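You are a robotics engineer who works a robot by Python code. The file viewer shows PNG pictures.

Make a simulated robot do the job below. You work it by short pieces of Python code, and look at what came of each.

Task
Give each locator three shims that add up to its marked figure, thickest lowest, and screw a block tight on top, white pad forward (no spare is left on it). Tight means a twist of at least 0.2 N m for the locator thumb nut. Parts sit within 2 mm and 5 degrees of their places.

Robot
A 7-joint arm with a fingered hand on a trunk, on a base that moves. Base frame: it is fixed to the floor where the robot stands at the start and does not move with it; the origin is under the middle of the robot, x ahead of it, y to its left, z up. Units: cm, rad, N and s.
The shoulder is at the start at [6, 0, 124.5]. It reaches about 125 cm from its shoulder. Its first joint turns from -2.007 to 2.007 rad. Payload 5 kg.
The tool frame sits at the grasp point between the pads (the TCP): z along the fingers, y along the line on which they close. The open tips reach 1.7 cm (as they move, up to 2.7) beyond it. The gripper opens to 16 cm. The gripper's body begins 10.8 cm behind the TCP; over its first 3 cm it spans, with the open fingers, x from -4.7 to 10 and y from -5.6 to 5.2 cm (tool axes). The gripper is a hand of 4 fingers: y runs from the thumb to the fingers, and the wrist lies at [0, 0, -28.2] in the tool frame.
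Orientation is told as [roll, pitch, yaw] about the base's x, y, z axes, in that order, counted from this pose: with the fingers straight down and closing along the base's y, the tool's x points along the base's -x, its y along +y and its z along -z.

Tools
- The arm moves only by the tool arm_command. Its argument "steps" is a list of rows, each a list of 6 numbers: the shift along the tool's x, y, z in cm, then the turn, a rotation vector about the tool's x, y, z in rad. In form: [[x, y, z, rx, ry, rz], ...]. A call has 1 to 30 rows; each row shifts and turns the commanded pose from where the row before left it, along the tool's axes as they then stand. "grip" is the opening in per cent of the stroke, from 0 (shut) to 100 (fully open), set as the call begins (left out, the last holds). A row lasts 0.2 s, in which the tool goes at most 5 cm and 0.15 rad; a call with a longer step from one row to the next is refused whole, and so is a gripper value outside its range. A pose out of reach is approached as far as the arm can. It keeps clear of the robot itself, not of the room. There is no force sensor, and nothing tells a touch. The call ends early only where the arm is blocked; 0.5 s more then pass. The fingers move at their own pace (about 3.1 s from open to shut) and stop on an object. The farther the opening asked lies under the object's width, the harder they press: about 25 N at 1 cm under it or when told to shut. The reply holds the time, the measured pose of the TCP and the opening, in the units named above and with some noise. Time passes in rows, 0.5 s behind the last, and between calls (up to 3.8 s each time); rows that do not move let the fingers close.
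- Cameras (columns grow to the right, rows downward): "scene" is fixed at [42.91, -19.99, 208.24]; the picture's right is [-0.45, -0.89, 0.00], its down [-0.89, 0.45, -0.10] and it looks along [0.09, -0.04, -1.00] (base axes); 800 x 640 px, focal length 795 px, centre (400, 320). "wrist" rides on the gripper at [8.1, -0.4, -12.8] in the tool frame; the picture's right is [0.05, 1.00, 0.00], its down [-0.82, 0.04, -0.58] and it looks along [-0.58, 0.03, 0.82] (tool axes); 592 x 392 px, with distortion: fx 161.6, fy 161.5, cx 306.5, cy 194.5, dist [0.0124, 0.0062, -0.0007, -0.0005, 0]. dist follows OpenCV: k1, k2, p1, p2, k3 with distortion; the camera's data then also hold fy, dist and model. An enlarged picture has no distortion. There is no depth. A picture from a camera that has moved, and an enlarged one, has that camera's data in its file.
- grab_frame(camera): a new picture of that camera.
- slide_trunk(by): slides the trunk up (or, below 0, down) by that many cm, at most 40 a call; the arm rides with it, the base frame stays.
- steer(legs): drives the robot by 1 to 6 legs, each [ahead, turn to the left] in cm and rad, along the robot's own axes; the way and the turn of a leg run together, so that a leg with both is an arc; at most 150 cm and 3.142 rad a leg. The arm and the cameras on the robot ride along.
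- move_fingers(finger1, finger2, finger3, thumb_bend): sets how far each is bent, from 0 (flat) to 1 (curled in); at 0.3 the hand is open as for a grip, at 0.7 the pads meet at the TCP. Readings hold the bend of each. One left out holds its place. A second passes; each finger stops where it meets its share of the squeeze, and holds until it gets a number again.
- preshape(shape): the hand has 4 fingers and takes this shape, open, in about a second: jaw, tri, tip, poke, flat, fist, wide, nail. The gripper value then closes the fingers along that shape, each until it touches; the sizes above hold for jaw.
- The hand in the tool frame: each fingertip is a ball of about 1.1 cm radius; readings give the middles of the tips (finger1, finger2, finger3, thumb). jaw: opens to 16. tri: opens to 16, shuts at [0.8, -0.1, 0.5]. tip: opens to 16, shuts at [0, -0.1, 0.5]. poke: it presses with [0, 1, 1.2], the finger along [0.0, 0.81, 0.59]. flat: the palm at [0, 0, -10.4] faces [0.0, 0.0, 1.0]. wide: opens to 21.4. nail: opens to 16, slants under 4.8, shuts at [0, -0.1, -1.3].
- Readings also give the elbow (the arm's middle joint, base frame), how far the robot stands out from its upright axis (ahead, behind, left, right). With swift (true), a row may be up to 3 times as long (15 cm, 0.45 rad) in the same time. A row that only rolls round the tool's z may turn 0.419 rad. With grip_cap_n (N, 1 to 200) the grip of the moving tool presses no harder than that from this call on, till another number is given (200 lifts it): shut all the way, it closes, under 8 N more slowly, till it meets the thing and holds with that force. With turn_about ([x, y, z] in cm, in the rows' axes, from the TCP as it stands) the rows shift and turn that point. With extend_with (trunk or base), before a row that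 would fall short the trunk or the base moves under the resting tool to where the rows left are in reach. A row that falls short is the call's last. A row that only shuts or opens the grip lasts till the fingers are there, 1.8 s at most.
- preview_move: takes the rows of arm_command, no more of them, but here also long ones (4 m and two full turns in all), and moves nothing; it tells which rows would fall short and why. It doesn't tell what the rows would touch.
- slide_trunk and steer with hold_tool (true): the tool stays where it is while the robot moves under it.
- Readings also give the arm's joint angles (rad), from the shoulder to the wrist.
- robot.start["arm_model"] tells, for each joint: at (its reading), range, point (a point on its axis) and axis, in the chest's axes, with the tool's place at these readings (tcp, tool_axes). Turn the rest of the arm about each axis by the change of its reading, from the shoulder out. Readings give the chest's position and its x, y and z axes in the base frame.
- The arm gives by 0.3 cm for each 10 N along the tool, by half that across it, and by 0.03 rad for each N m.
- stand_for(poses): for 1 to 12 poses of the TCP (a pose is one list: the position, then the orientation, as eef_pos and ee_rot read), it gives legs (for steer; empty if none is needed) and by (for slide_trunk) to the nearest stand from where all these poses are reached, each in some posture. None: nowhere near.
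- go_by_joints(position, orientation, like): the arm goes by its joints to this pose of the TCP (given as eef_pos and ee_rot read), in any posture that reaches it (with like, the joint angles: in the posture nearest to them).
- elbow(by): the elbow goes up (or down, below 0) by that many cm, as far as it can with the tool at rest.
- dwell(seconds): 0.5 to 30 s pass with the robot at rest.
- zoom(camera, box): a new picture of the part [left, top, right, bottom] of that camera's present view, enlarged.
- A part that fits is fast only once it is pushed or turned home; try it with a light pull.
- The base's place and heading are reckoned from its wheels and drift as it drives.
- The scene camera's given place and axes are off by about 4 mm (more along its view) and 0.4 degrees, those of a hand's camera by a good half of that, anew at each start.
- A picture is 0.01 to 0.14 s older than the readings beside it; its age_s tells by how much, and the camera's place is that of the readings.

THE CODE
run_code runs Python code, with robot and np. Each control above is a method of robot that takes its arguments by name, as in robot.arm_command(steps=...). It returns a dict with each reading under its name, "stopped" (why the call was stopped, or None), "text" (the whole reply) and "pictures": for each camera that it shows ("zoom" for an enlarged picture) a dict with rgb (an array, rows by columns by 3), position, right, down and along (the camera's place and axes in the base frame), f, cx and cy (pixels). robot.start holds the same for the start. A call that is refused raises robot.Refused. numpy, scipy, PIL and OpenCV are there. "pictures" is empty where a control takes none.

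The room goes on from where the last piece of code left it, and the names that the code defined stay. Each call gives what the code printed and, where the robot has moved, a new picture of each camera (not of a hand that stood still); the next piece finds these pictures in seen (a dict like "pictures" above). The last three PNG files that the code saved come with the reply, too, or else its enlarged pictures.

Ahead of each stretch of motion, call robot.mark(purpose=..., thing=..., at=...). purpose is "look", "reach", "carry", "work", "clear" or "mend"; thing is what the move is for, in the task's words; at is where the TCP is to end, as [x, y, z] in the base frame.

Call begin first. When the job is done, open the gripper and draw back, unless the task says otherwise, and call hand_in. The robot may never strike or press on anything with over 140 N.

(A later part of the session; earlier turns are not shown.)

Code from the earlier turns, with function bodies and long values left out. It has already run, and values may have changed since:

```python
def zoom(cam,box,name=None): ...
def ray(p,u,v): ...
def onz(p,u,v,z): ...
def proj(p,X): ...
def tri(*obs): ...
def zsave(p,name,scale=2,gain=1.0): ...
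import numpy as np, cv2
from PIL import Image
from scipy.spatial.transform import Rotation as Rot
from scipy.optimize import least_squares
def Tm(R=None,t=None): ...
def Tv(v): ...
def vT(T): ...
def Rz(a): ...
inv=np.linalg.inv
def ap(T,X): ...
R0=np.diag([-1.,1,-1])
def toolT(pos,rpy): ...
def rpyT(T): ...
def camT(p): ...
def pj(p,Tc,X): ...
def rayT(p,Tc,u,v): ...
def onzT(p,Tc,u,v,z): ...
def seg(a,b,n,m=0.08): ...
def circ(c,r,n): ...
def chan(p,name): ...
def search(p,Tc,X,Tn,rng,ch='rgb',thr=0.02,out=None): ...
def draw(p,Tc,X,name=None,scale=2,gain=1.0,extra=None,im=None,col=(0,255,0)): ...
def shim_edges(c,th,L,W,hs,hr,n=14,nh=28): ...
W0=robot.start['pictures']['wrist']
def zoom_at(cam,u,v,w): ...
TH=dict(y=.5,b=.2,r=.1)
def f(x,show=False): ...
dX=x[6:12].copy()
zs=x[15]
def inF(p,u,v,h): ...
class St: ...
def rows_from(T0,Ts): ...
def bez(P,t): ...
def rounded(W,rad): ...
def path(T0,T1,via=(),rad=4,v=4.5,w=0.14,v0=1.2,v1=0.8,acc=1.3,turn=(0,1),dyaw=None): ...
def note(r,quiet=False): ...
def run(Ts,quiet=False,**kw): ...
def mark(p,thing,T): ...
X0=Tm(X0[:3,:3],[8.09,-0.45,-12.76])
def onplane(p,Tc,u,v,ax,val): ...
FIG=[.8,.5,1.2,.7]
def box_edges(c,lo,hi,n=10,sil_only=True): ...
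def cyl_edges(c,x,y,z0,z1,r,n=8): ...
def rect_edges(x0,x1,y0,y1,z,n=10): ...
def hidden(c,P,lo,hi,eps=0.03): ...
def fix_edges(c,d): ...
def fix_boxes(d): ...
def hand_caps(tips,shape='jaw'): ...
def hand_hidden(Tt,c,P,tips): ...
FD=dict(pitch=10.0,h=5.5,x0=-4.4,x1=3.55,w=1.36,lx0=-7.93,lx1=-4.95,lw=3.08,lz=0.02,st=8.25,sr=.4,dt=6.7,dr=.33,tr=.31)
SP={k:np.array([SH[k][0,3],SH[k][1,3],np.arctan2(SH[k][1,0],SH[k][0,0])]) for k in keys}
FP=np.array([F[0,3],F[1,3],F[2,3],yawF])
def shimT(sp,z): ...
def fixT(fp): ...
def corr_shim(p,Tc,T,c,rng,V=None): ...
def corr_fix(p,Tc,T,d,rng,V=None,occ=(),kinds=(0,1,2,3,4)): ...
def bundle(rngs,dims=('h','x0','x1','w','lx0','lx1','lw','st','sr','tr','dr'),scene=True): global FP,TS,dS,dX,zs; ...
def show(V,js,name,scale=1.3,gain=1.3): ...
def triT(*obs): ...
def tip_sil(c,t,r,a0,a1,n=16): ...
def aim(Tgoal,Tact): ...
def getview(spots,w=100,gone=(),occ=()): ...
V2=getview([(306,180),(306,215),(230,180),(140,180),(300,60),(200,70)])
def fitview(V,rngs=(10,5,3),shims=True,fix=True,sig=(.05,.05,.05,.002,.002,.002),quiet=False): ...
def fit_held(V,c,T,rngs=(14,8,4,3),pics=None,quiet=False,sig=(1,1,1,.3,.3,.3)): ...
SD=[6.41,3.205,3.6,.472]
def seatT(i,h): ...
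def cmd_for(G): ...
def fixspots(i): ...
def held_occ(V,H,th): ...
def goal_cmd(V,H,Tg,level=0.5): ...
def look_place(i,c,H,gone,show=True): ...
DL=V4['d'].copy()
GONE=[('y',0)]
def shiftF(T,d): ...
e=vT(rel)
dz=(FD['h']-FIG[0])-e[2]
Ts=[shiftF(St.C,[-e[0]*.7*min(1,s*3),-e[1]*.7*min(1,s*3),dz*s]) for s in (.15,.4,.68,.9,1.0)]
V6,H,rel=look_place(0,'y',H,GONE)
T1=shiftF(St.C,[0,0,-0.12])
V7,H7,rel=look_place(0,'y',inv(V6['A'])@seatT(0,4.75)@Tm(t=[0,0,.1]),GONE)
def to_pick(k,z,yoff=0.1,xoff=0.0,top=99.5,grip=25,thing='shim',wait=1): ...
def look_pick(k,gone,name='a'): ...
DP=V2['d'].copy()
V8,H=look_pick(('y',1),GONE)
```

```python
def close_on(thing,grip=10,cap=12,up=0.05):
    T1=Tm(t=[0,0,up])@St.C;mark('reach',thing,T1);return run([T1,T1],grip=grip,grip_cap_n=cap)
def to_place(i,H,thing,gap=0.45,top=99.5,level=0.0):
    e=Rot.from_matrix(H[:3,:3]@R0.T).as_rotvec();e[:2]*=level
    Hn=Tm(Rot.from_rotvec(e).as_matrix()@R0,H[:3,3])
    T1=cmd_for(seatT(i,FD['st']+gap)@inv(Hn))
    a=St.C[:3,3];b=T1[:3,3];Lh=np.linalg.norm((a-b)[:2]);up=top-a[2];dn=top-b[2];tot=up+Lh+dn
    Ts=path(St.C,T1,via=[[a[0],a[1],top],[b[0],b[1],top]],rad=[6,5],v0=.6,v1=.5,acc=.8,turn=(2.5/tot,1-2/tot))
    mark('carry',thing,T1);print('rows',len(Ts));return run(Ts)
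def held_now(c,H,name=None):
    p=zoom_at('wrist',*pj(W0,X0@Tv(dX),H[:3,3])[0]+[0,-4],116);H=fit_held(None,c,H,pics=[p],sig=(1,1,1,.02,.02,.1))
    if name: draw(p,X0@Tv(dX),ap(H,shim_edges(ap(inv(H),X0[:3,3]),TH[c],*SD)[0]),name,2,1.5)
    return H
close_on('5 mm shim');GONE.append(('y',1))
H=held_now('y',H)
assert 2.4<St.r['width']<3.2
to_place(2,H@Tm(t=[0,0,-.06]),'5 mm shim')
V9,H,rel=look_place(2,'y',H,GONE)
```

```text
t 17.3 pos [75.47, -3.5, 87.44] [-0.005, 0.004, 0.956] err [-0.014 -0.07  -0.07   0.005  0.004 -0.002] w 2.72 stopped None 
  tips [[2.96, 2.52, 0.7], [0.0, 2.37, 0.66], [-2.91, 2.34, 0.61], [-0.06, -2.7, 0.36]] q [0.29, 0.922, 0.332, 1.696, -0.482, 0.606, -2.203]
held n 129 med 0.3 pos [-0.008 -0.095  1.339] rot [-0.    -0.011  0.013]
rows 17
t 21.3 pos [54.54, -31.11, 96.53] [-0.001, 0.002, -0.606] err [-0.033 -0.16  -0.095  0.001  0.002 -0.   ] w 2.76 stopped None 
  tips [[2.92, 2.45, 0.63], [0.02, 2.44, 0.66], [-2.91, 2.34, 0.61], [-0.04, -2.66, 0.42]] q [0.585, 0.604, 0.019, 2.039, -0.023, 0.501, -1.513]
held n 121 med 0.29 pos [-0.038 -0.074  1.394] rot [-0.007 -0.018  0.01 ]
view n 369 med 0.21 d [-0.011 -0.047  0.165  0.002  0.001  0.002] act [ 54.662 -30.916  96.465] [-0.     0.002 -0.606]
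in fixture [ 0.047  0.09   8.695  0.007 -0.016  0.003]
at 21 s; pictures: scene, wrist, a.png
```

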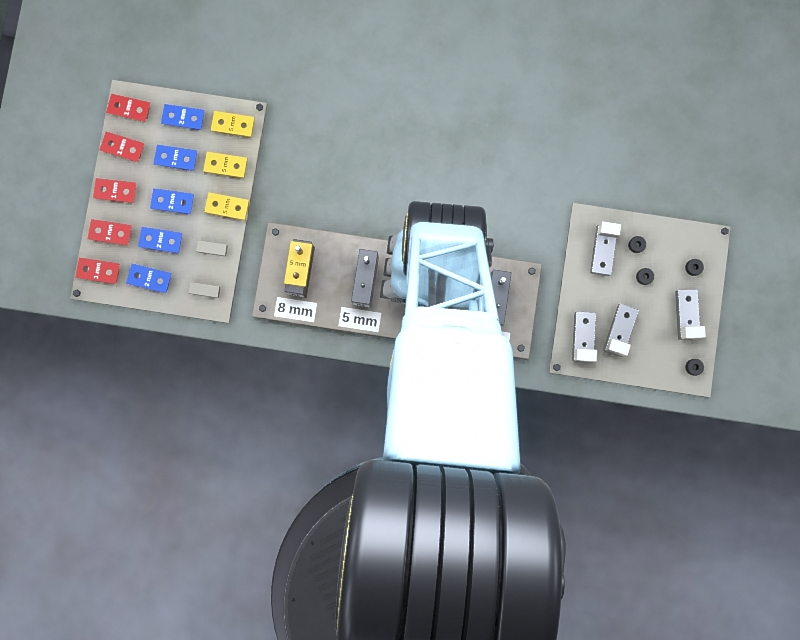

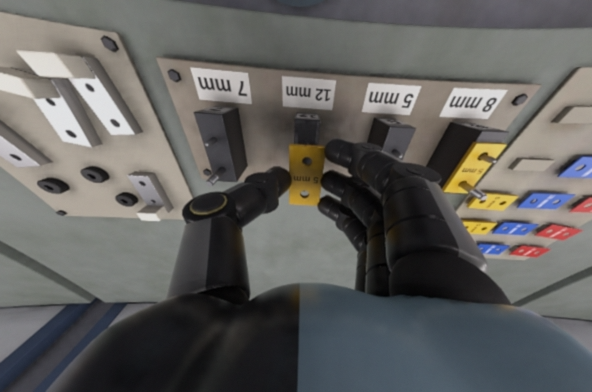

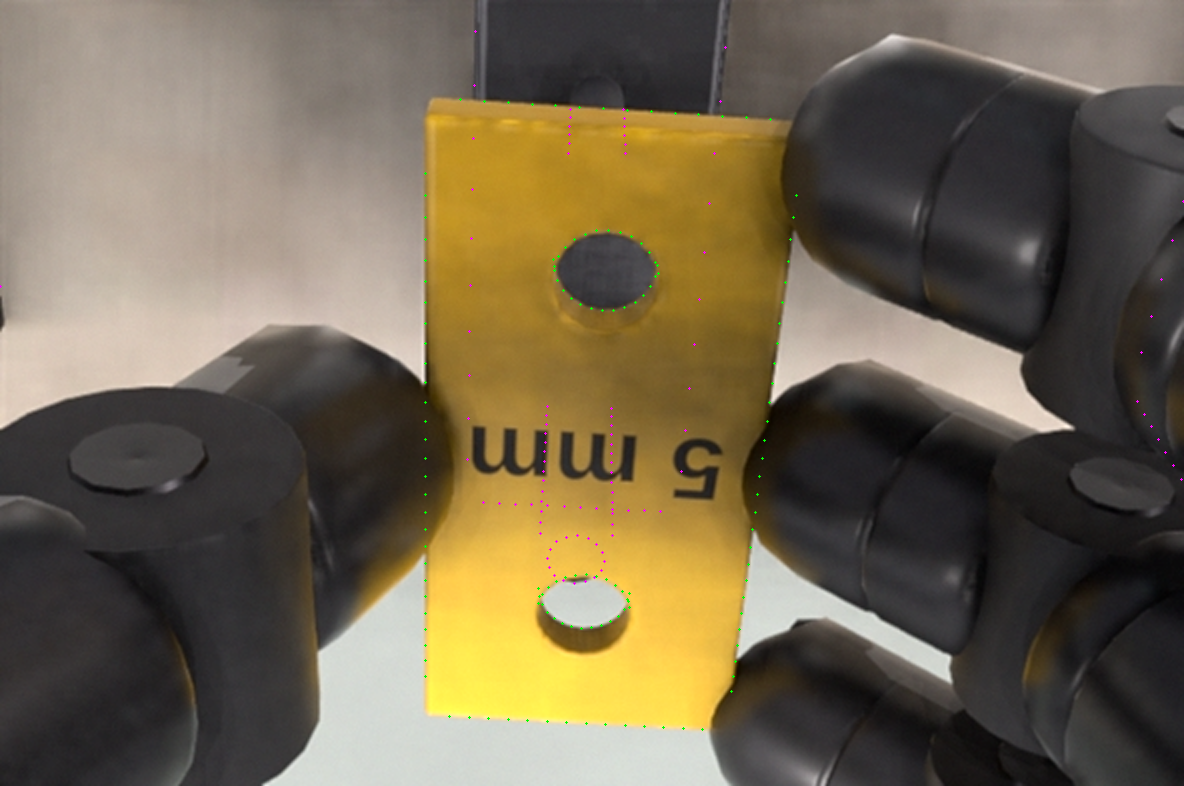

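```python
VB1=dict(V9);VB1['pics']=[zoom_at('wrist',u,v,100) for u,v in [(140,195),(75,180),(90,110),(50,90),(50,140)]]
def lower(i,rel,zseat,thing,extra=0.0,gain=1.0,yaw=True,piv=None):
    e=vT(rel);dz=zseat-extra-e[2];L=-dz
    d=[.02,.12,.35,.65];
    while L-d[-1]>1.3: d.append(d[-1]+min(.5+.15*(len(d)-3),.8))
    d+=[d[-1]+(L-d[-1])*s for s in (.5,.83,1)]
    C=St.C.copy()
    if yaw and abs(e[5])>0.006:
        c=(seatT(i,0)@rel)[:3,3];C=Tm(t=c)@Tm(Rz(-e[5]))@Tm(t=-c)@C
    Ts=[shiftF(C,[-e[0]*gain,-e[1]*gain,-x]) for x in d]
    mark('carry',thing,Ts[-1]);return run(Ts)
RH=[5.5-f for f in FIG]
lower(2,rel,RH[2],'5 mm shim')
V10,H2,rel=look_place(2,'y',H,GONE)
```

```text
t 23.7 pos [54.6, -30.95, 92.07] [0.0, 0.003, -0.604] err [-0.039  0.095 -0.03   0.     0.003 -0.002] w 2.76 stopped None 
  tips [[2.92, 2.45, 0.63], [0.02, 2.44, 0.66], [-2.91, 2.34, 0.61], [-0.04, -2.66, 0.42]] q [0.585, 0.682, 0.019, 2.037, -0.031, 0.424, -1.508]
held n 98 med 0.34 pos [-0.036 -0.069  1.33 ] rot [-0.004 -0.012  0.009]
view n 316 med 0.22 d [0.191 0.001 0.207 0.001 0.002 0.001] act [ 54.58  -30.912  91.988] [-0.001  0.003 -0.606]
in fixture [-0.024  0.05   4.283  0.003 -0.01   0.004]
at 24 s; pictures: scene, wrist, a.png
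```

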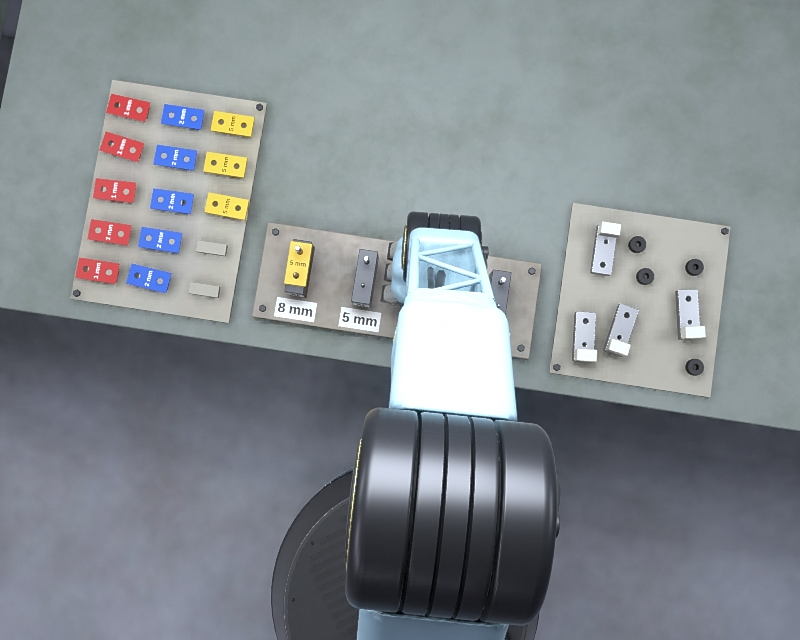

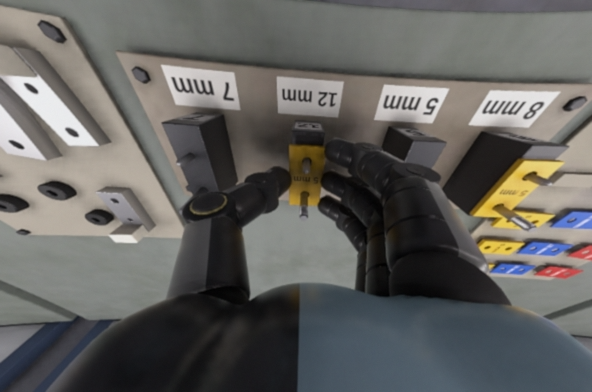

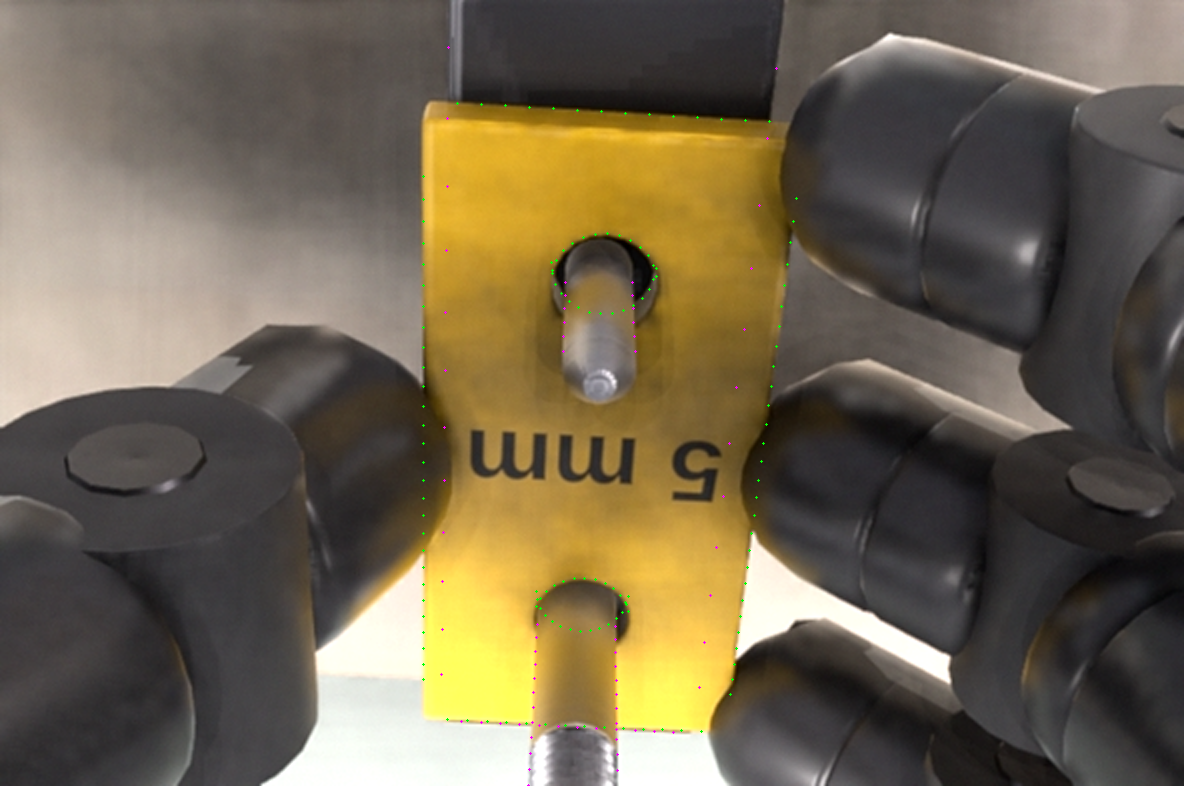

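```python
def release(thing,grip=25,n=3):
    mark('clear',thing,Tm(t=[0,0,5])@St.C);return run([St.C]*n,grip=grip)
release('5 mm shim',24,2)
assert St.r['width']>3.3,St.r['width']
to_pick(('y',2),87.42,xoff=-0.05,yoff=0.15,grip=24,thing='5 mm shim',wait=0)
V11,H=look_pick(('y',2),GONE)
```

```text
t 25.1 pos [54.59, -30.94, 92.07] [0.0, 0.003, -0.604] err [-0.026  0.098 -0.03   0.     0.003 -0.002] w 3.78 stopped None 
  tips [[2.93, 3.07, 0.57], [-0.02, 3.09, 0.66], [-3.02, 3.01, 0.66], [0.0, -3.21, 0.39]] q [0.585, 0.682, 0.019, 2.037, -0.031, 0.424, -1.508]
rows 17
t 28.9 pos [80.17, -8.53, 87.52] [-0.003, 0.0, 0.918] err [ 0.004 -0.105 -0.18   0.003 -0.    -0.002] w 3.8 stopped None 
  tips [[2.93, 3.07, 0.57], [-0.06, 2.98, 0.57], [-3.03, 3.03, 0.66], [0.0, -3.21, 0.39]] q [0.342, 0.99, 0.34, 1.536, -0.456, 0.693, -2.278]
view n 518 med 0.37 d [-0.047  0.02  -0.09   0.001  0.001  0.   ] act [80.118 -8.465 87.483] [-0.004  0.002  0.917]
held n 140 med 0.32 pos [ 0.047 -0.118  1.296] rot [-0.004 -0.002  0.003]
at 29 s; pictures: scene, wrist, a.png
```

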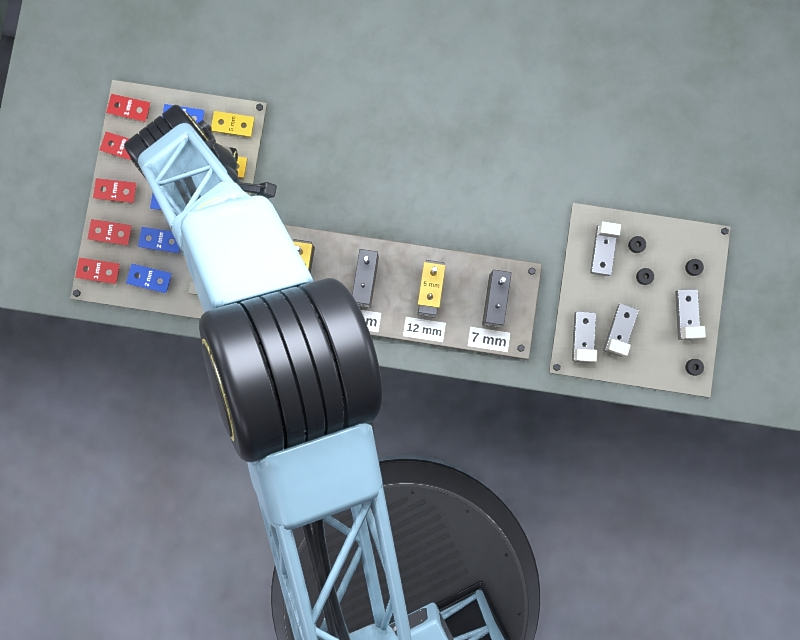

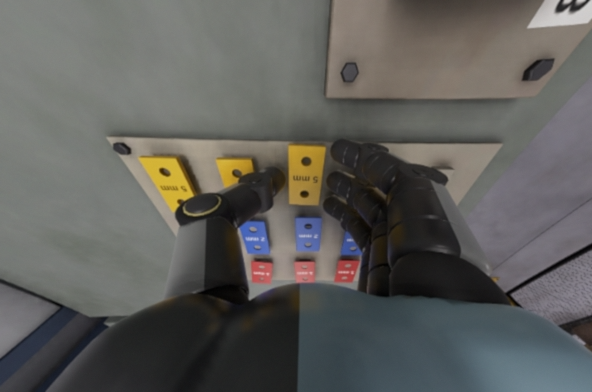

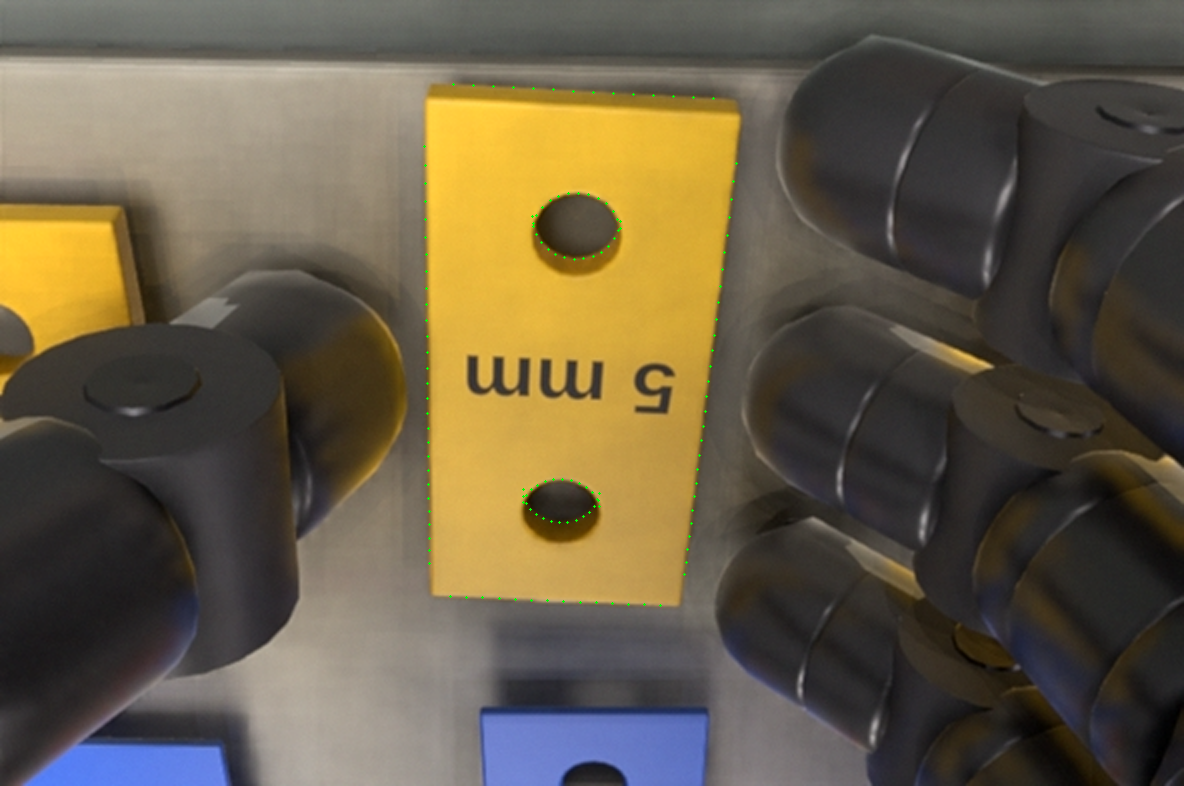

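```python
close_on('5 mm shim');GONE.append(('y',2))
H=held_now('y',H)
assert 2.4<St.r['width']<3.2
BIAS=np.array([0.0,0.0,0.08])+fixT(FP)[:3,:3]@np.array([0.02,0.08,0])
to_place(2,H@Tm(t=[0,0,-.04]),'5 mm shim')
V12,H,rel=look_place(2,'y',H,GONE)
```

```text
t 30.0 pos [80.22, -8.64, 87.47] [-0.003, 0.0, 0.918] err [ 0.061 -0.211 -0.08   0.003 -0.    -0.002] w 2.89 stopped None 
  tips [[2.99, 2.38, 0.59], [-0.03, 2.46, 0.58], [-2.94, 2.34, 0.53], [0.04, -2.73, 0.35]] q [0.342, 0.99, 0.34, 1.534, -0.456, 0.693, -2.278]
held n 124 med 0.29 pos [-0.006 -0.084  1.286] rot [-0.005 -0.007  0.002]
rows 17
t 33.9 pos [54.59, -31.08, 96.54] [-0.005, -0.001, -0.619] err [-0.075 -0.015 -0.177  0.005 -0.001  0.002] w 2.88 stopped None 
  tips [[2.99, 2.38, 0.59], [-0.03, 2.46, 0.58], [-2.94, 2.34, 0.53], [0.05, -2.53, 0.41]] q [0.59, 0.606, 0.028, 2.04, -0.042, 0.496, -1.484]
held n 111 med 0.37 pos [-0.166 -0.077  1.469] rot [-0.014  0.013  0.   ]
view n 366 med 0.22 d [ 0.04   0.14   0.118 -0.     0.001  0.   ] act [ 54.602 -30.945  96.372] [-0.004  0.001 -0.618]
in fixture [0.145 0.023 8.528 0.01  0.014 0.   ]
at 34 s; pictures: scene, wrist, a.png
```

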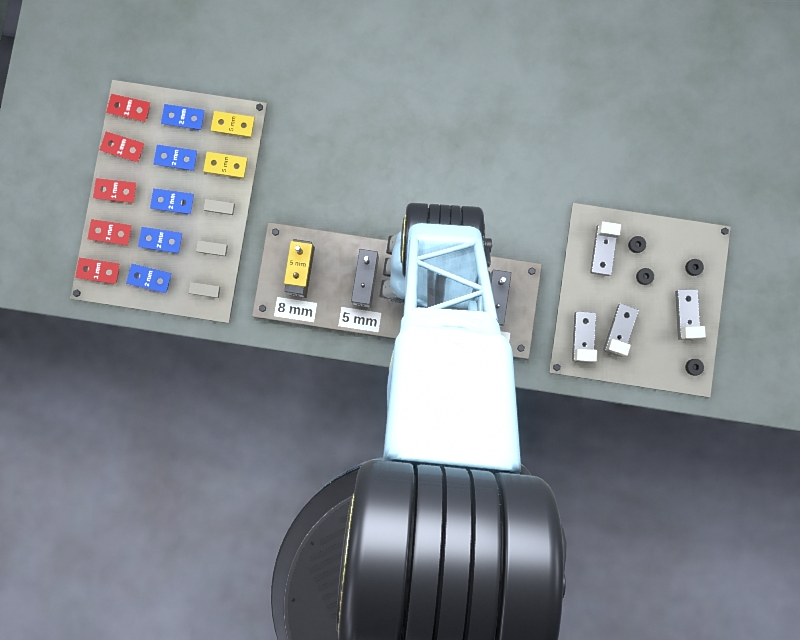

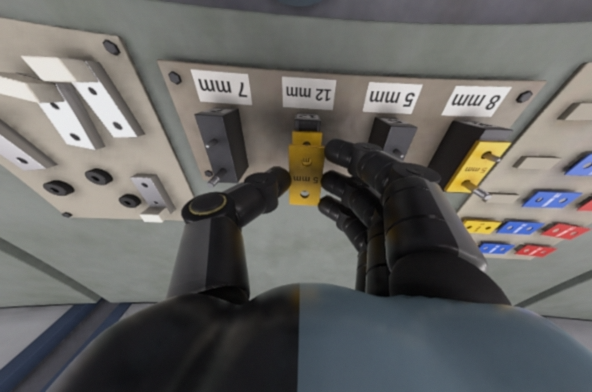

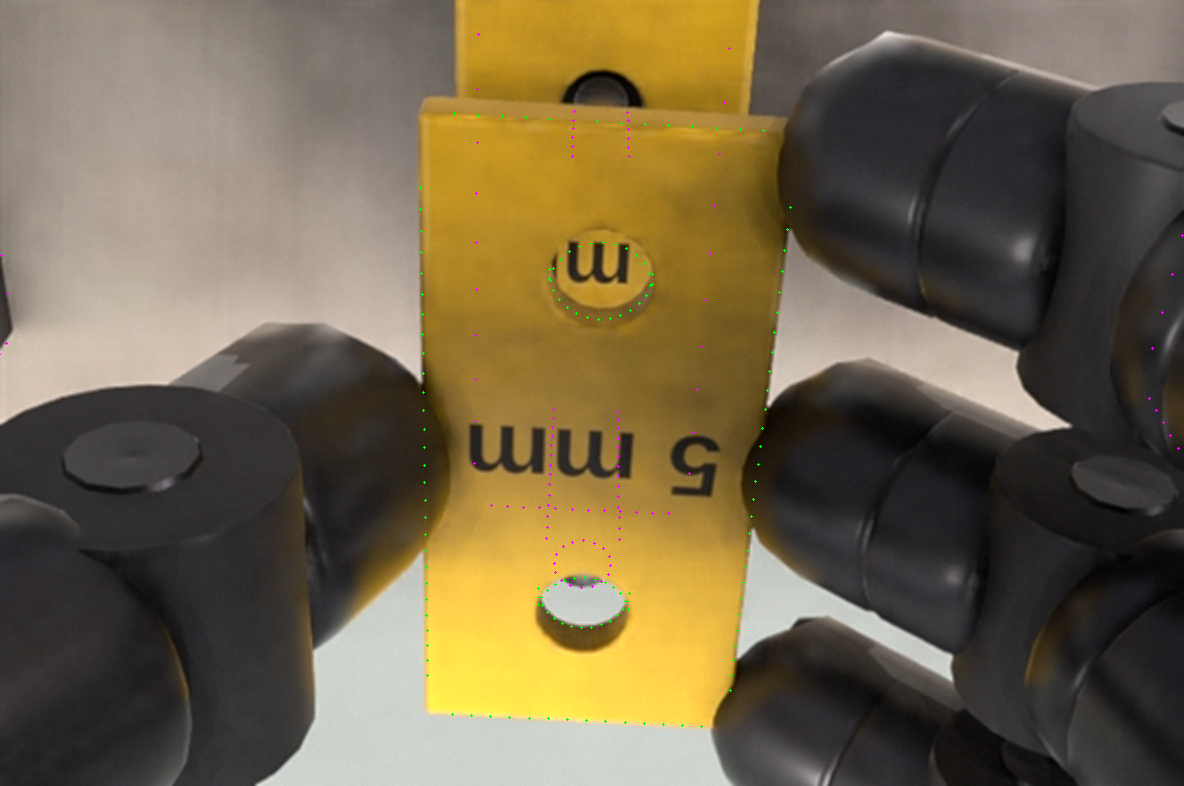

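```python
STACK=[['y'],[],['y'],[]]
def fit_held2(c,T,p,bg=(),rngs=(8,4,3),sig=(.2,.2,.03,.01,.008,.05),quiet=False):
    Xc=X0@Tv(dX);T0=T.copy();x=np.zeros(6);cam=Xc[:3,3]
    for rng in rngs:
        T=T0@Tv(x);g=corr_shim(p,Xc,T,c,rng,None);Pt=ap(T,g[0]);far=cam+(Pt-cam)*3;ok=np.ones(len(Pt),bool)
        for Tb,lo,hi in bg: ok&=~hidden(ap(inv(Tb),cam),ap(inv(Tb),far),lo,hi,-0.08)
        for k,t in enumerate(St.tips):
            d=Pt-cam;d/=np.linalg.norm(d,axis=1)[:,None];q=t-cam;ok&=np.linalg.norm(q-(d@q)[:,None]*d,axis=1)>(1.4 if k==3 else 1.2)
        g=[a[ok] for a in g]
        def f(x):
            res=((pj(p,Xc,ap(T0@Tv(x),g[0]))-g[1])*g[2]).sum(1);sc=max(.7,rng/5)
            return np.r_[np.sign(res)*sc*np.sqrt(np.log1p((res/sc)**2))/1.0,x/np.array(sig)]
        r=least_squares(f,x,x_scale='jac');x=r.x
    T=T0@Tv(x)
    if not quiet: print('held n',len(r.fun),'med',(np.median(abs(r.fun))).round(2),'pos',T[:3,3],'rot',Rot.from_matrix(T[:3,:3]@R0.T).as_rotvec().round(4))
    return T
def stack_top(i): return RH[i]+sum(TH[c] for c in STACK[i])
def look_place(i,c,H,gone,show=True,**kw):
    V=getview(fixspots(i)[1:],gone=gone);p=zoom_at('wrist',*pj(V['pw'],X0@Tv(dX),H[:3,3])[0]+[0,-4],116)
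    V['pics'].append(p);V['d']=DL.copy()
    V['occ']=held_occ(V,H,TH[c])+[(seatT(j,0),(-3.2,-1.6,RH[j]),(3.2,1.6,stack_top(j))) for j in range(4) if STACK[j]]
    fitview(V,sig=(.2,.2,.2,.003,.003,.003),rngs=(14,7,4,3))
    bg=[(inv(V['A'])@seatT(i,0),(-3.2,-1.6,RH[i]),(3.2,1.6,stack_top(i)))] if c in STACK[i] or (c=='r' and 'y' in STACK[i][-1:]) else []
    H=fit_held2(c,H,p,bg,**kw)
    rel=inv(seatT(i,0))@V['A']@H;print('in fixture',vT(rel),'stud hole',ap(rel,[1.8,0,0])-[1.8,0,FD['st']],'seat',stack_top(i))
    if show:
        im=draw(p,X0@Tv(dX),ap(H,shim_edges(ap(inv(H),X0[:3,3]),TH[c],*SD)[0]),None,2,1.5)
        draw(p,V['Tc'],ap(fixT(FP),fix_edges(ap(inv(fixT(FP)),V['Tc'][:3,3]),FD)[0]),'a',2,im=im,col=(255,0,255))
    return V,H,rel
H=Tm(Rot.from_rotvec([-.005,-.009,.002]).as_matrix()@R0,[-0.02,-0.084,1.32])
V12,H,rel=look_place(2,'y',H,GONE)
```

```text
view n 364 med 0.21 d [ 0.04   0.14   0.117 -0.     0.001  0.001] act [ 54.602 -30.944  96.373] [-0.004  0.001 -0.618]
held n 71 med 0.23 pos [-0.05  -0.081  1.356] rot [-0.011 -0.003  0.002]
in fixture [ 0.028  0.019  8.641  0.006 -0.002 -0.001] stud hole [0.028 0.017 0.354] seat 4.8
at 34 s; pictures: a.png
```

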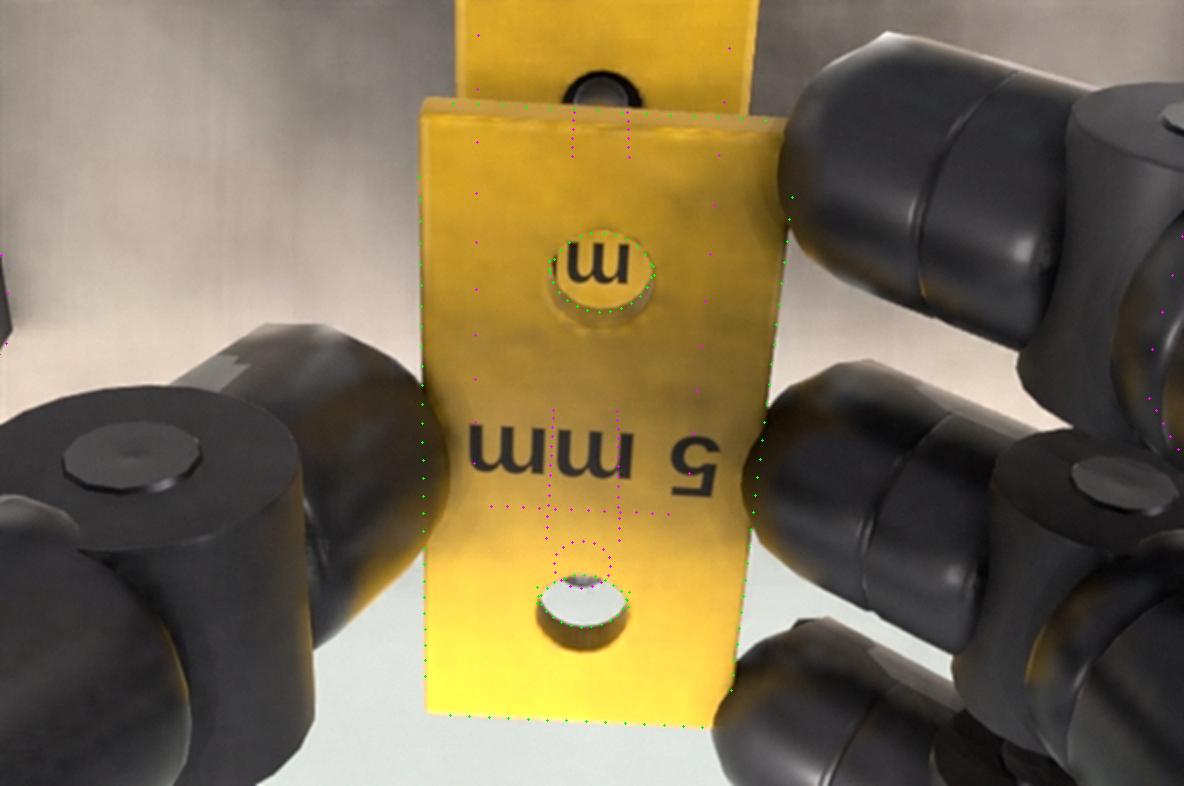

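```python
lower(2,rel,stack_top(2),'5 mm shim')
V13,H2,rel=look_place(2,'y',H,GONE,sig=(.2,.2,.1,.02,.03,.05))
```

```text
t 36.1 pos [54.56, -31.14, 92.53] [-0.006, 0.0, -0.616] err [-0.113 -0.062 -0.008  0.006 -0.    -0.001] w 2.89 stopped None 
  tips [[2.99, 2.38, 0.59], [-0.03, 2.46, 0.58], [-2.94, 2.34, 0.53], [0.05, -2.53, 0.41]] q [0.581, 0.674, 0.017, 2.037, -0.037, 0.431, -1.489]
view n 313 med 0.21 d [0.103 0.028 0.078 0.001 0.002 0.   ] act [ 54.581 -30.973  92.509] [-0.005  0.001 -0.618]
held n 15 med 0.01 pos [-0.048 -0.081  1.357] rot [-0.011 -0.003  0.005]
in fixture [ 0.025 -0.017  4.776  0.006 -0.002 -0.004] stud hole [ 0.025 -0.025 -3.511] seat 4.8
at 36 s; pictures: scene, wrist, a.png
```

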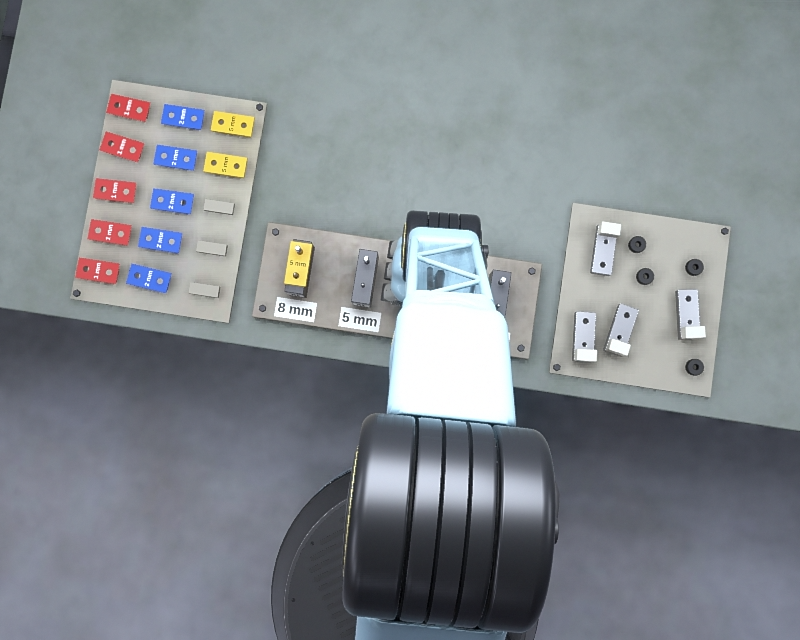

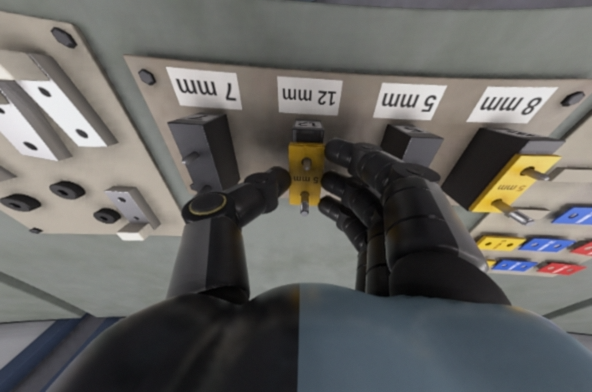

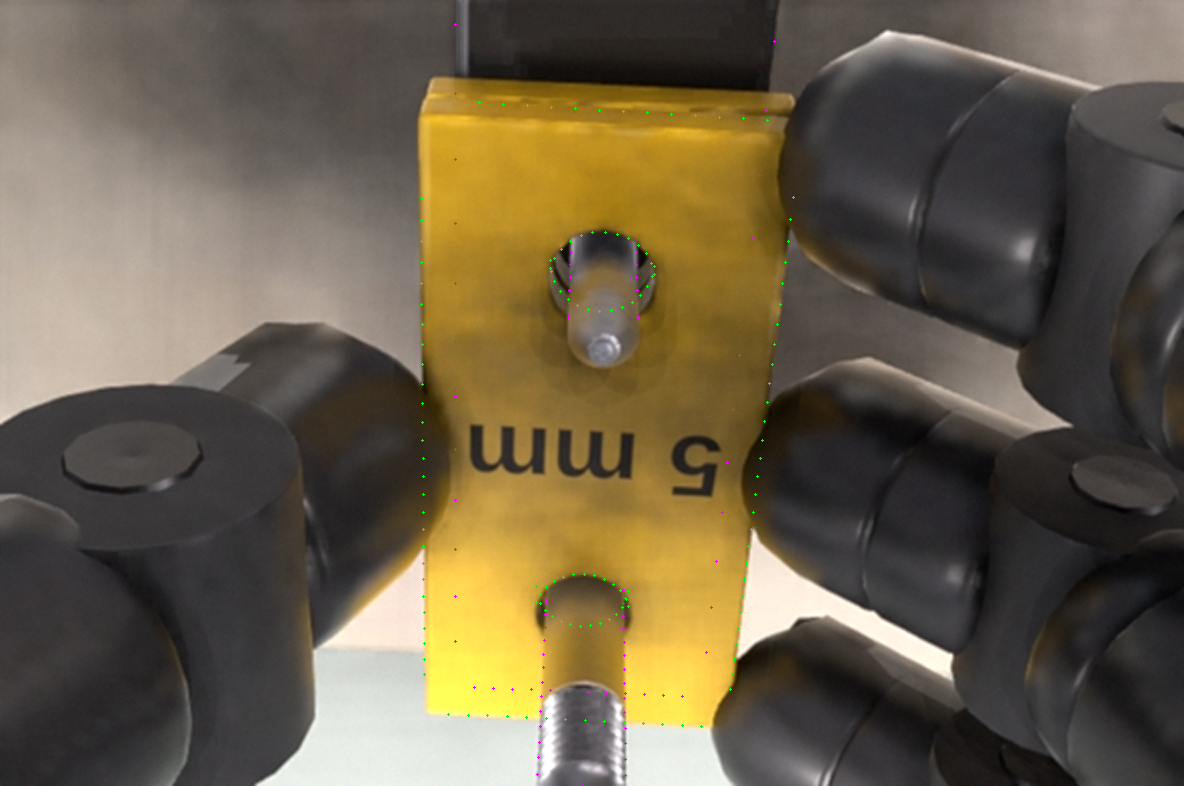

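```python
release('5 mm shim',24,2);STACK[2].append('y')
assert St.r['width']>3.3,St.r['width']
BIAS=np.array([0.0,0.0,0.08])
to_pick(('y',3),87.42,xoff=-0.02,yoff=0.15,grip=24,thing='5 mm shim',wait=0)
V14,H=look_pick(('y',3),GONE)
```

```text
t 37.4 pos [54.57, -31.14, 92.51] [-0.006, 0.0, -0.616] err [-0.121 -0.056  0.012  0.006 -0.    -0.001] w 3.7 stopped None 
  tips [[3.09, 2.88, 0.67], [-0.01, 2.9, 0.6], [-2.94, 2.96, 0.57], [-0.12, -3.19, 0.44]] q [0.581, 0.674, 0.017, 2.037, -0.037, 0.429, -1.489]
rows 18
t 41.5 pos [86.09, -11.18, 87.42] [0.001, 0.0, 0.952] err [ 0.048 -0.032 -0.08  -0.001  0.    -0.001] w 3.71 stopped None 
  tips [[3.09, 2.88, 0.67], [-0.01, 2.9, 0.6], [-2.94, 2.96, 0.57], [-0.01, -3.08, 0.42]] q [0.347, 1.086, 0.36, 1.312, -0.44, 0.82, -2.386]
view n 371 med 0.38 d [ 0.027  0.015  0.11   0.     0.003 -0.   ] act [ 86.078 -11.139  87.49 ] [0.    0.003 0.95 ]
held n 138 med 0.31 pos [-0.007 -0.153  1.294] rot [ 0.    -0.003 -0.002]
at 42 s; pictures: scene, wrist, a.png
```

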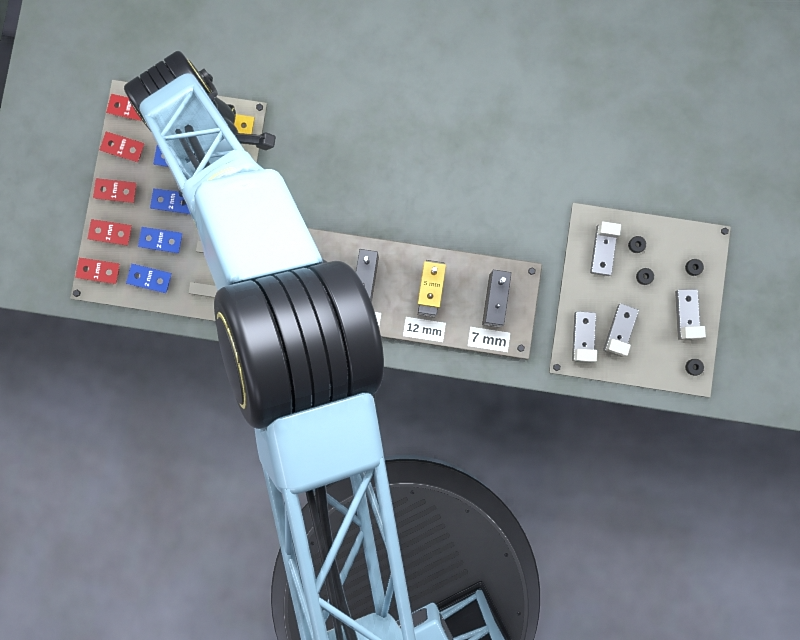

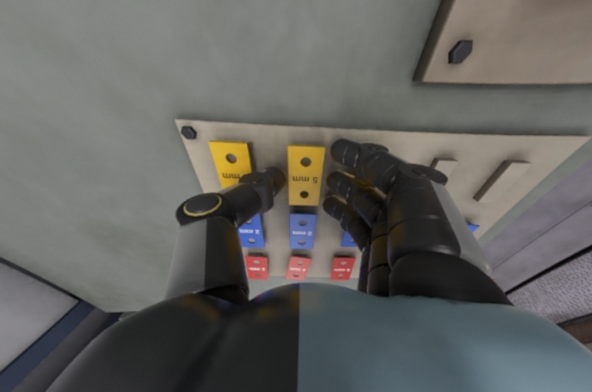

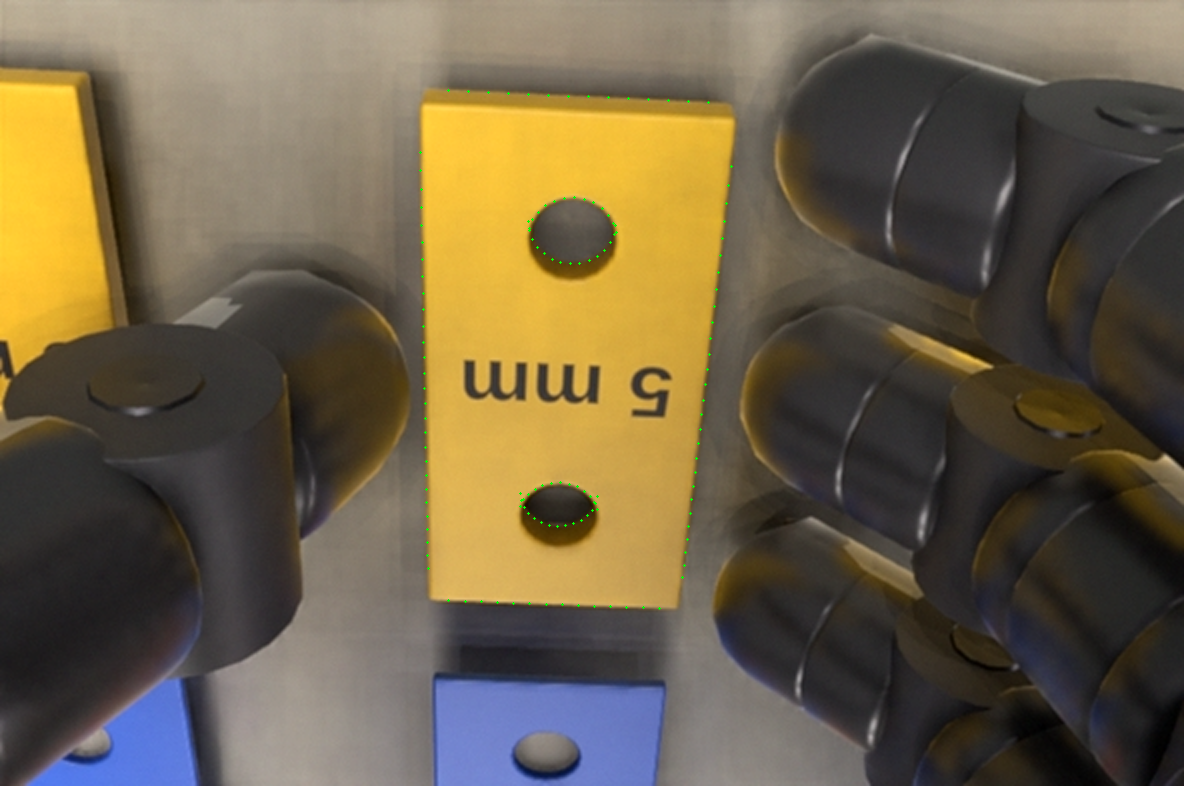

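```python
close_on('5 mm shim');GONE.append(('y',3))
H=held_now('y',H)
assert 2.4<St.r['width']<3.2
BP=np.array([0.0,0.0,0.06])+fixT(FP)[:3,:3]@np.array([0.0,0.09,0]);BIAS=BP
to_place(3,H@Tm(t=[0,0,-.04]),'5 mm shim')
V15,H,rel=look_place(3,'y',H,GONE)
```

```text
t 42.5 pos [86.08, -11.2, 87.4] [0.001, 0.0, 0.952] err [ 0.07  -0.036 -0.01  -0.001  0.    -0.001] w 2.89 stopped None 
  tips [[2.93, 2.47, 0.65], [-0.02, 2.59, 0.69], [-2.99, 2.49, 0.55], [-0.02, -2.59, 0.37]] q [0.347, 1.086, 0.36, 1.314, -0.44, 0.819, -2.386]
held n 125 med 0.27 pos [-0.023 -0.017  1.292] rot [-0.004 -0.008 -0.001]
rows 18
t 46.6 pos [48.76, -39.37, 96.48] [-0.002, 0.0, -0.617] err [-0.135 -0.072 -0.092  0.002 -0.    -0.003] w 2.8 stopped None 
  tips [[2.96, 2.5, 0.55], [-0.02, 2.42, 0.66], [-2.94, 2.42, 0.56], [-0.02, -2.59, 0.37]] q [0.768, 0.607, 0.031, 2.032, -0.04, 0.501, -1.662]
view n 237 med 0.21 d [0.193 0.065 0.16  0.    0.003 0.001] act [ 48.8   -39.193  96.452] [-0.001 -0.    -0.618]
held n 108 med 0.47 pos [-0.023 -0.075  1.323] rot [-0.016 -0.007  0.001]
in fixture [ 0.064 -0.055  8.752  0.014 -0.008  0.   ] stud hole [ 0.064 -0.055  0.476] seat 4.8
at 47 s; pictures: scene, wrist, a.png
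```

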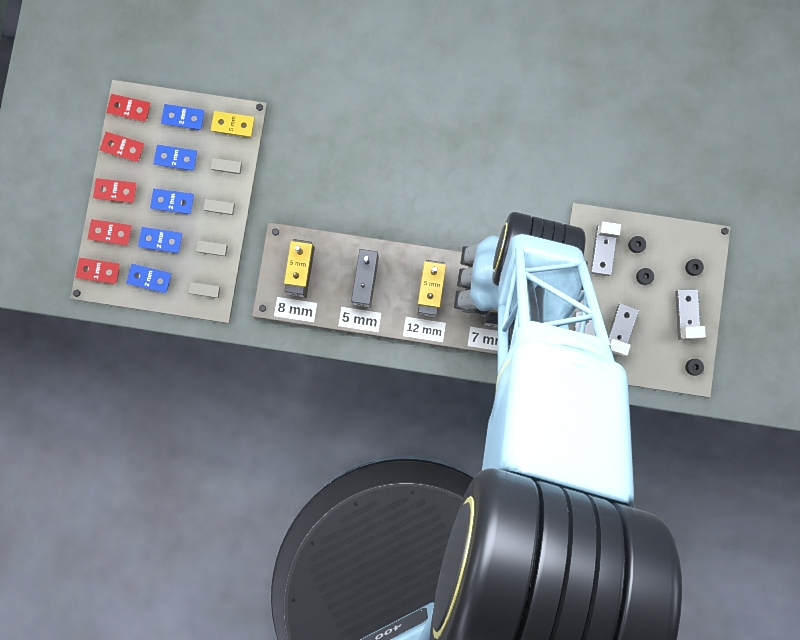

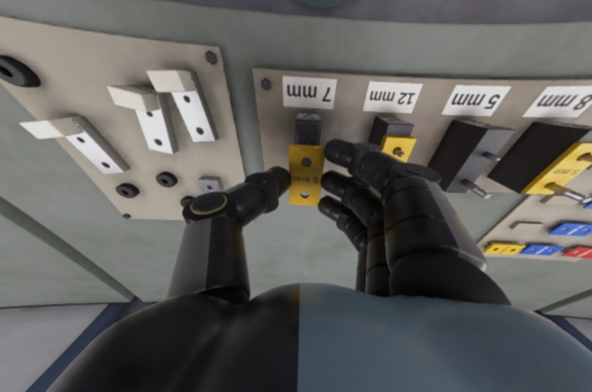

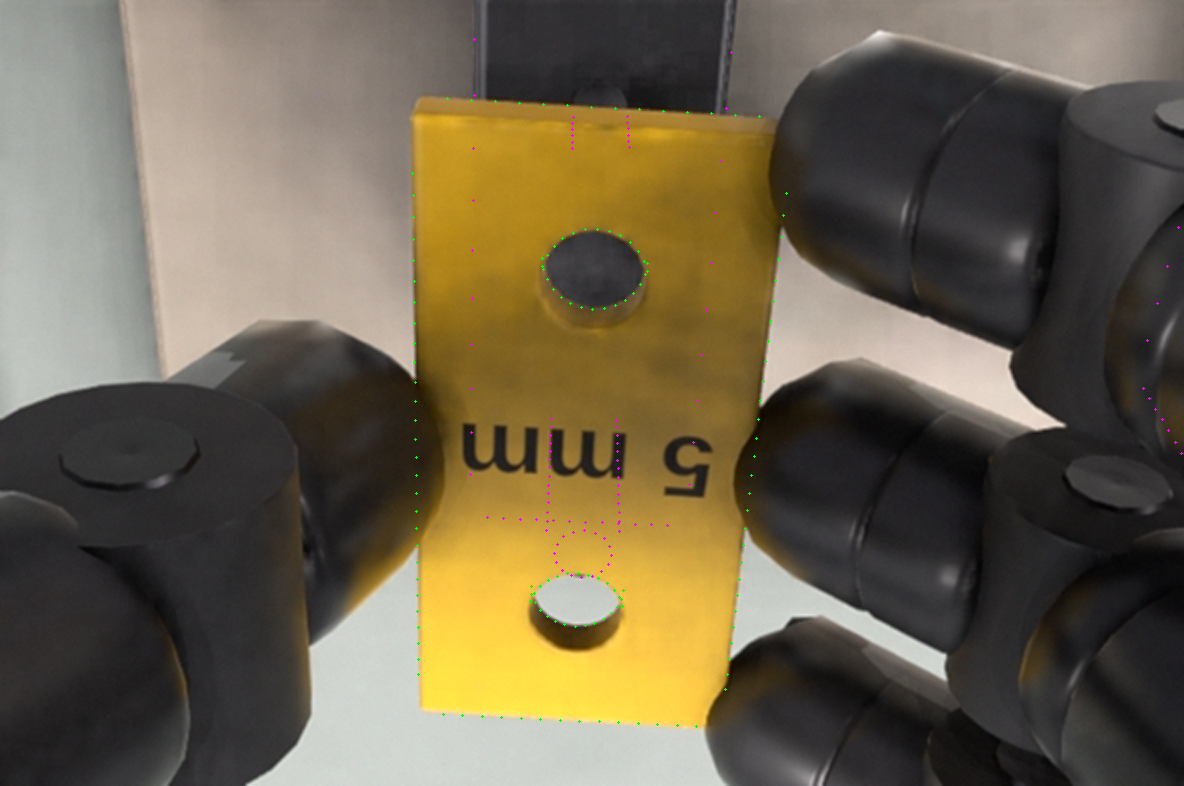

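```python
VB2=dict(V15);VB2['pics']=[zoom_at('wrist',u,v,100) for u,v in [(185,105),(145,115),(90,145),(145,185),(205,180),(50,70),(50,125)]]
lower(3,rel,stack_top(3),'5 mm shim')
V16,H2,rel=look_place(3,'y',H,GONE,sig=(.2,.2,.1,.02,.03,.05))
VB3=dict(V16);VB3['pics']=[zoom_at('wrist',u,v,100) for u,v in [(160,115),(110,130),(60,160),(120,205),(190,200)]]
ims=[draw(VB2['pics'][j],None,None,None,1.3,1.2) for j in (0,2,3,5)]
Image.fromarray(np.vstack([np.hstack(ims[:2]),np.hstack(ims[2:])])).save('b.png')
```

```text
t 48.9 pos [48.81, -39.28, 92.58] [-0.002, 0.0, -0.617] err [-0.187 -0.024 -0.144  0.002 -0.    -0.003] w 2.75 stopped None 
  tips [[2.97, 2.44, 0.67], [0.03, 2.5, 0.67], [-2.96, 2.55, 0.6], [-0.02, -2.59, 0.37]] q [0.766, 0.675, 0.03, 2.03, -0.047, 0.435, -1.655]
view n 242 med 0.32 d [ 0.037 -0.015  0.049 -0.     0.002 -0.   ] act [ 48.774 -39.13   92.518] [-0.002 -0.    -0.617]
held n 88 med 0.33 pos [-0.033 -0.011  1.344] rot [-0.011 -0.004 -0.   ]
in fixture [ 0.017  0.044  4.798  0.009 -0.004  0.002] stud hole [ 0.017  0.048 -3.484] seat 4.8
at 49 s; pictures: scene, wrist, a.png, b.png
```

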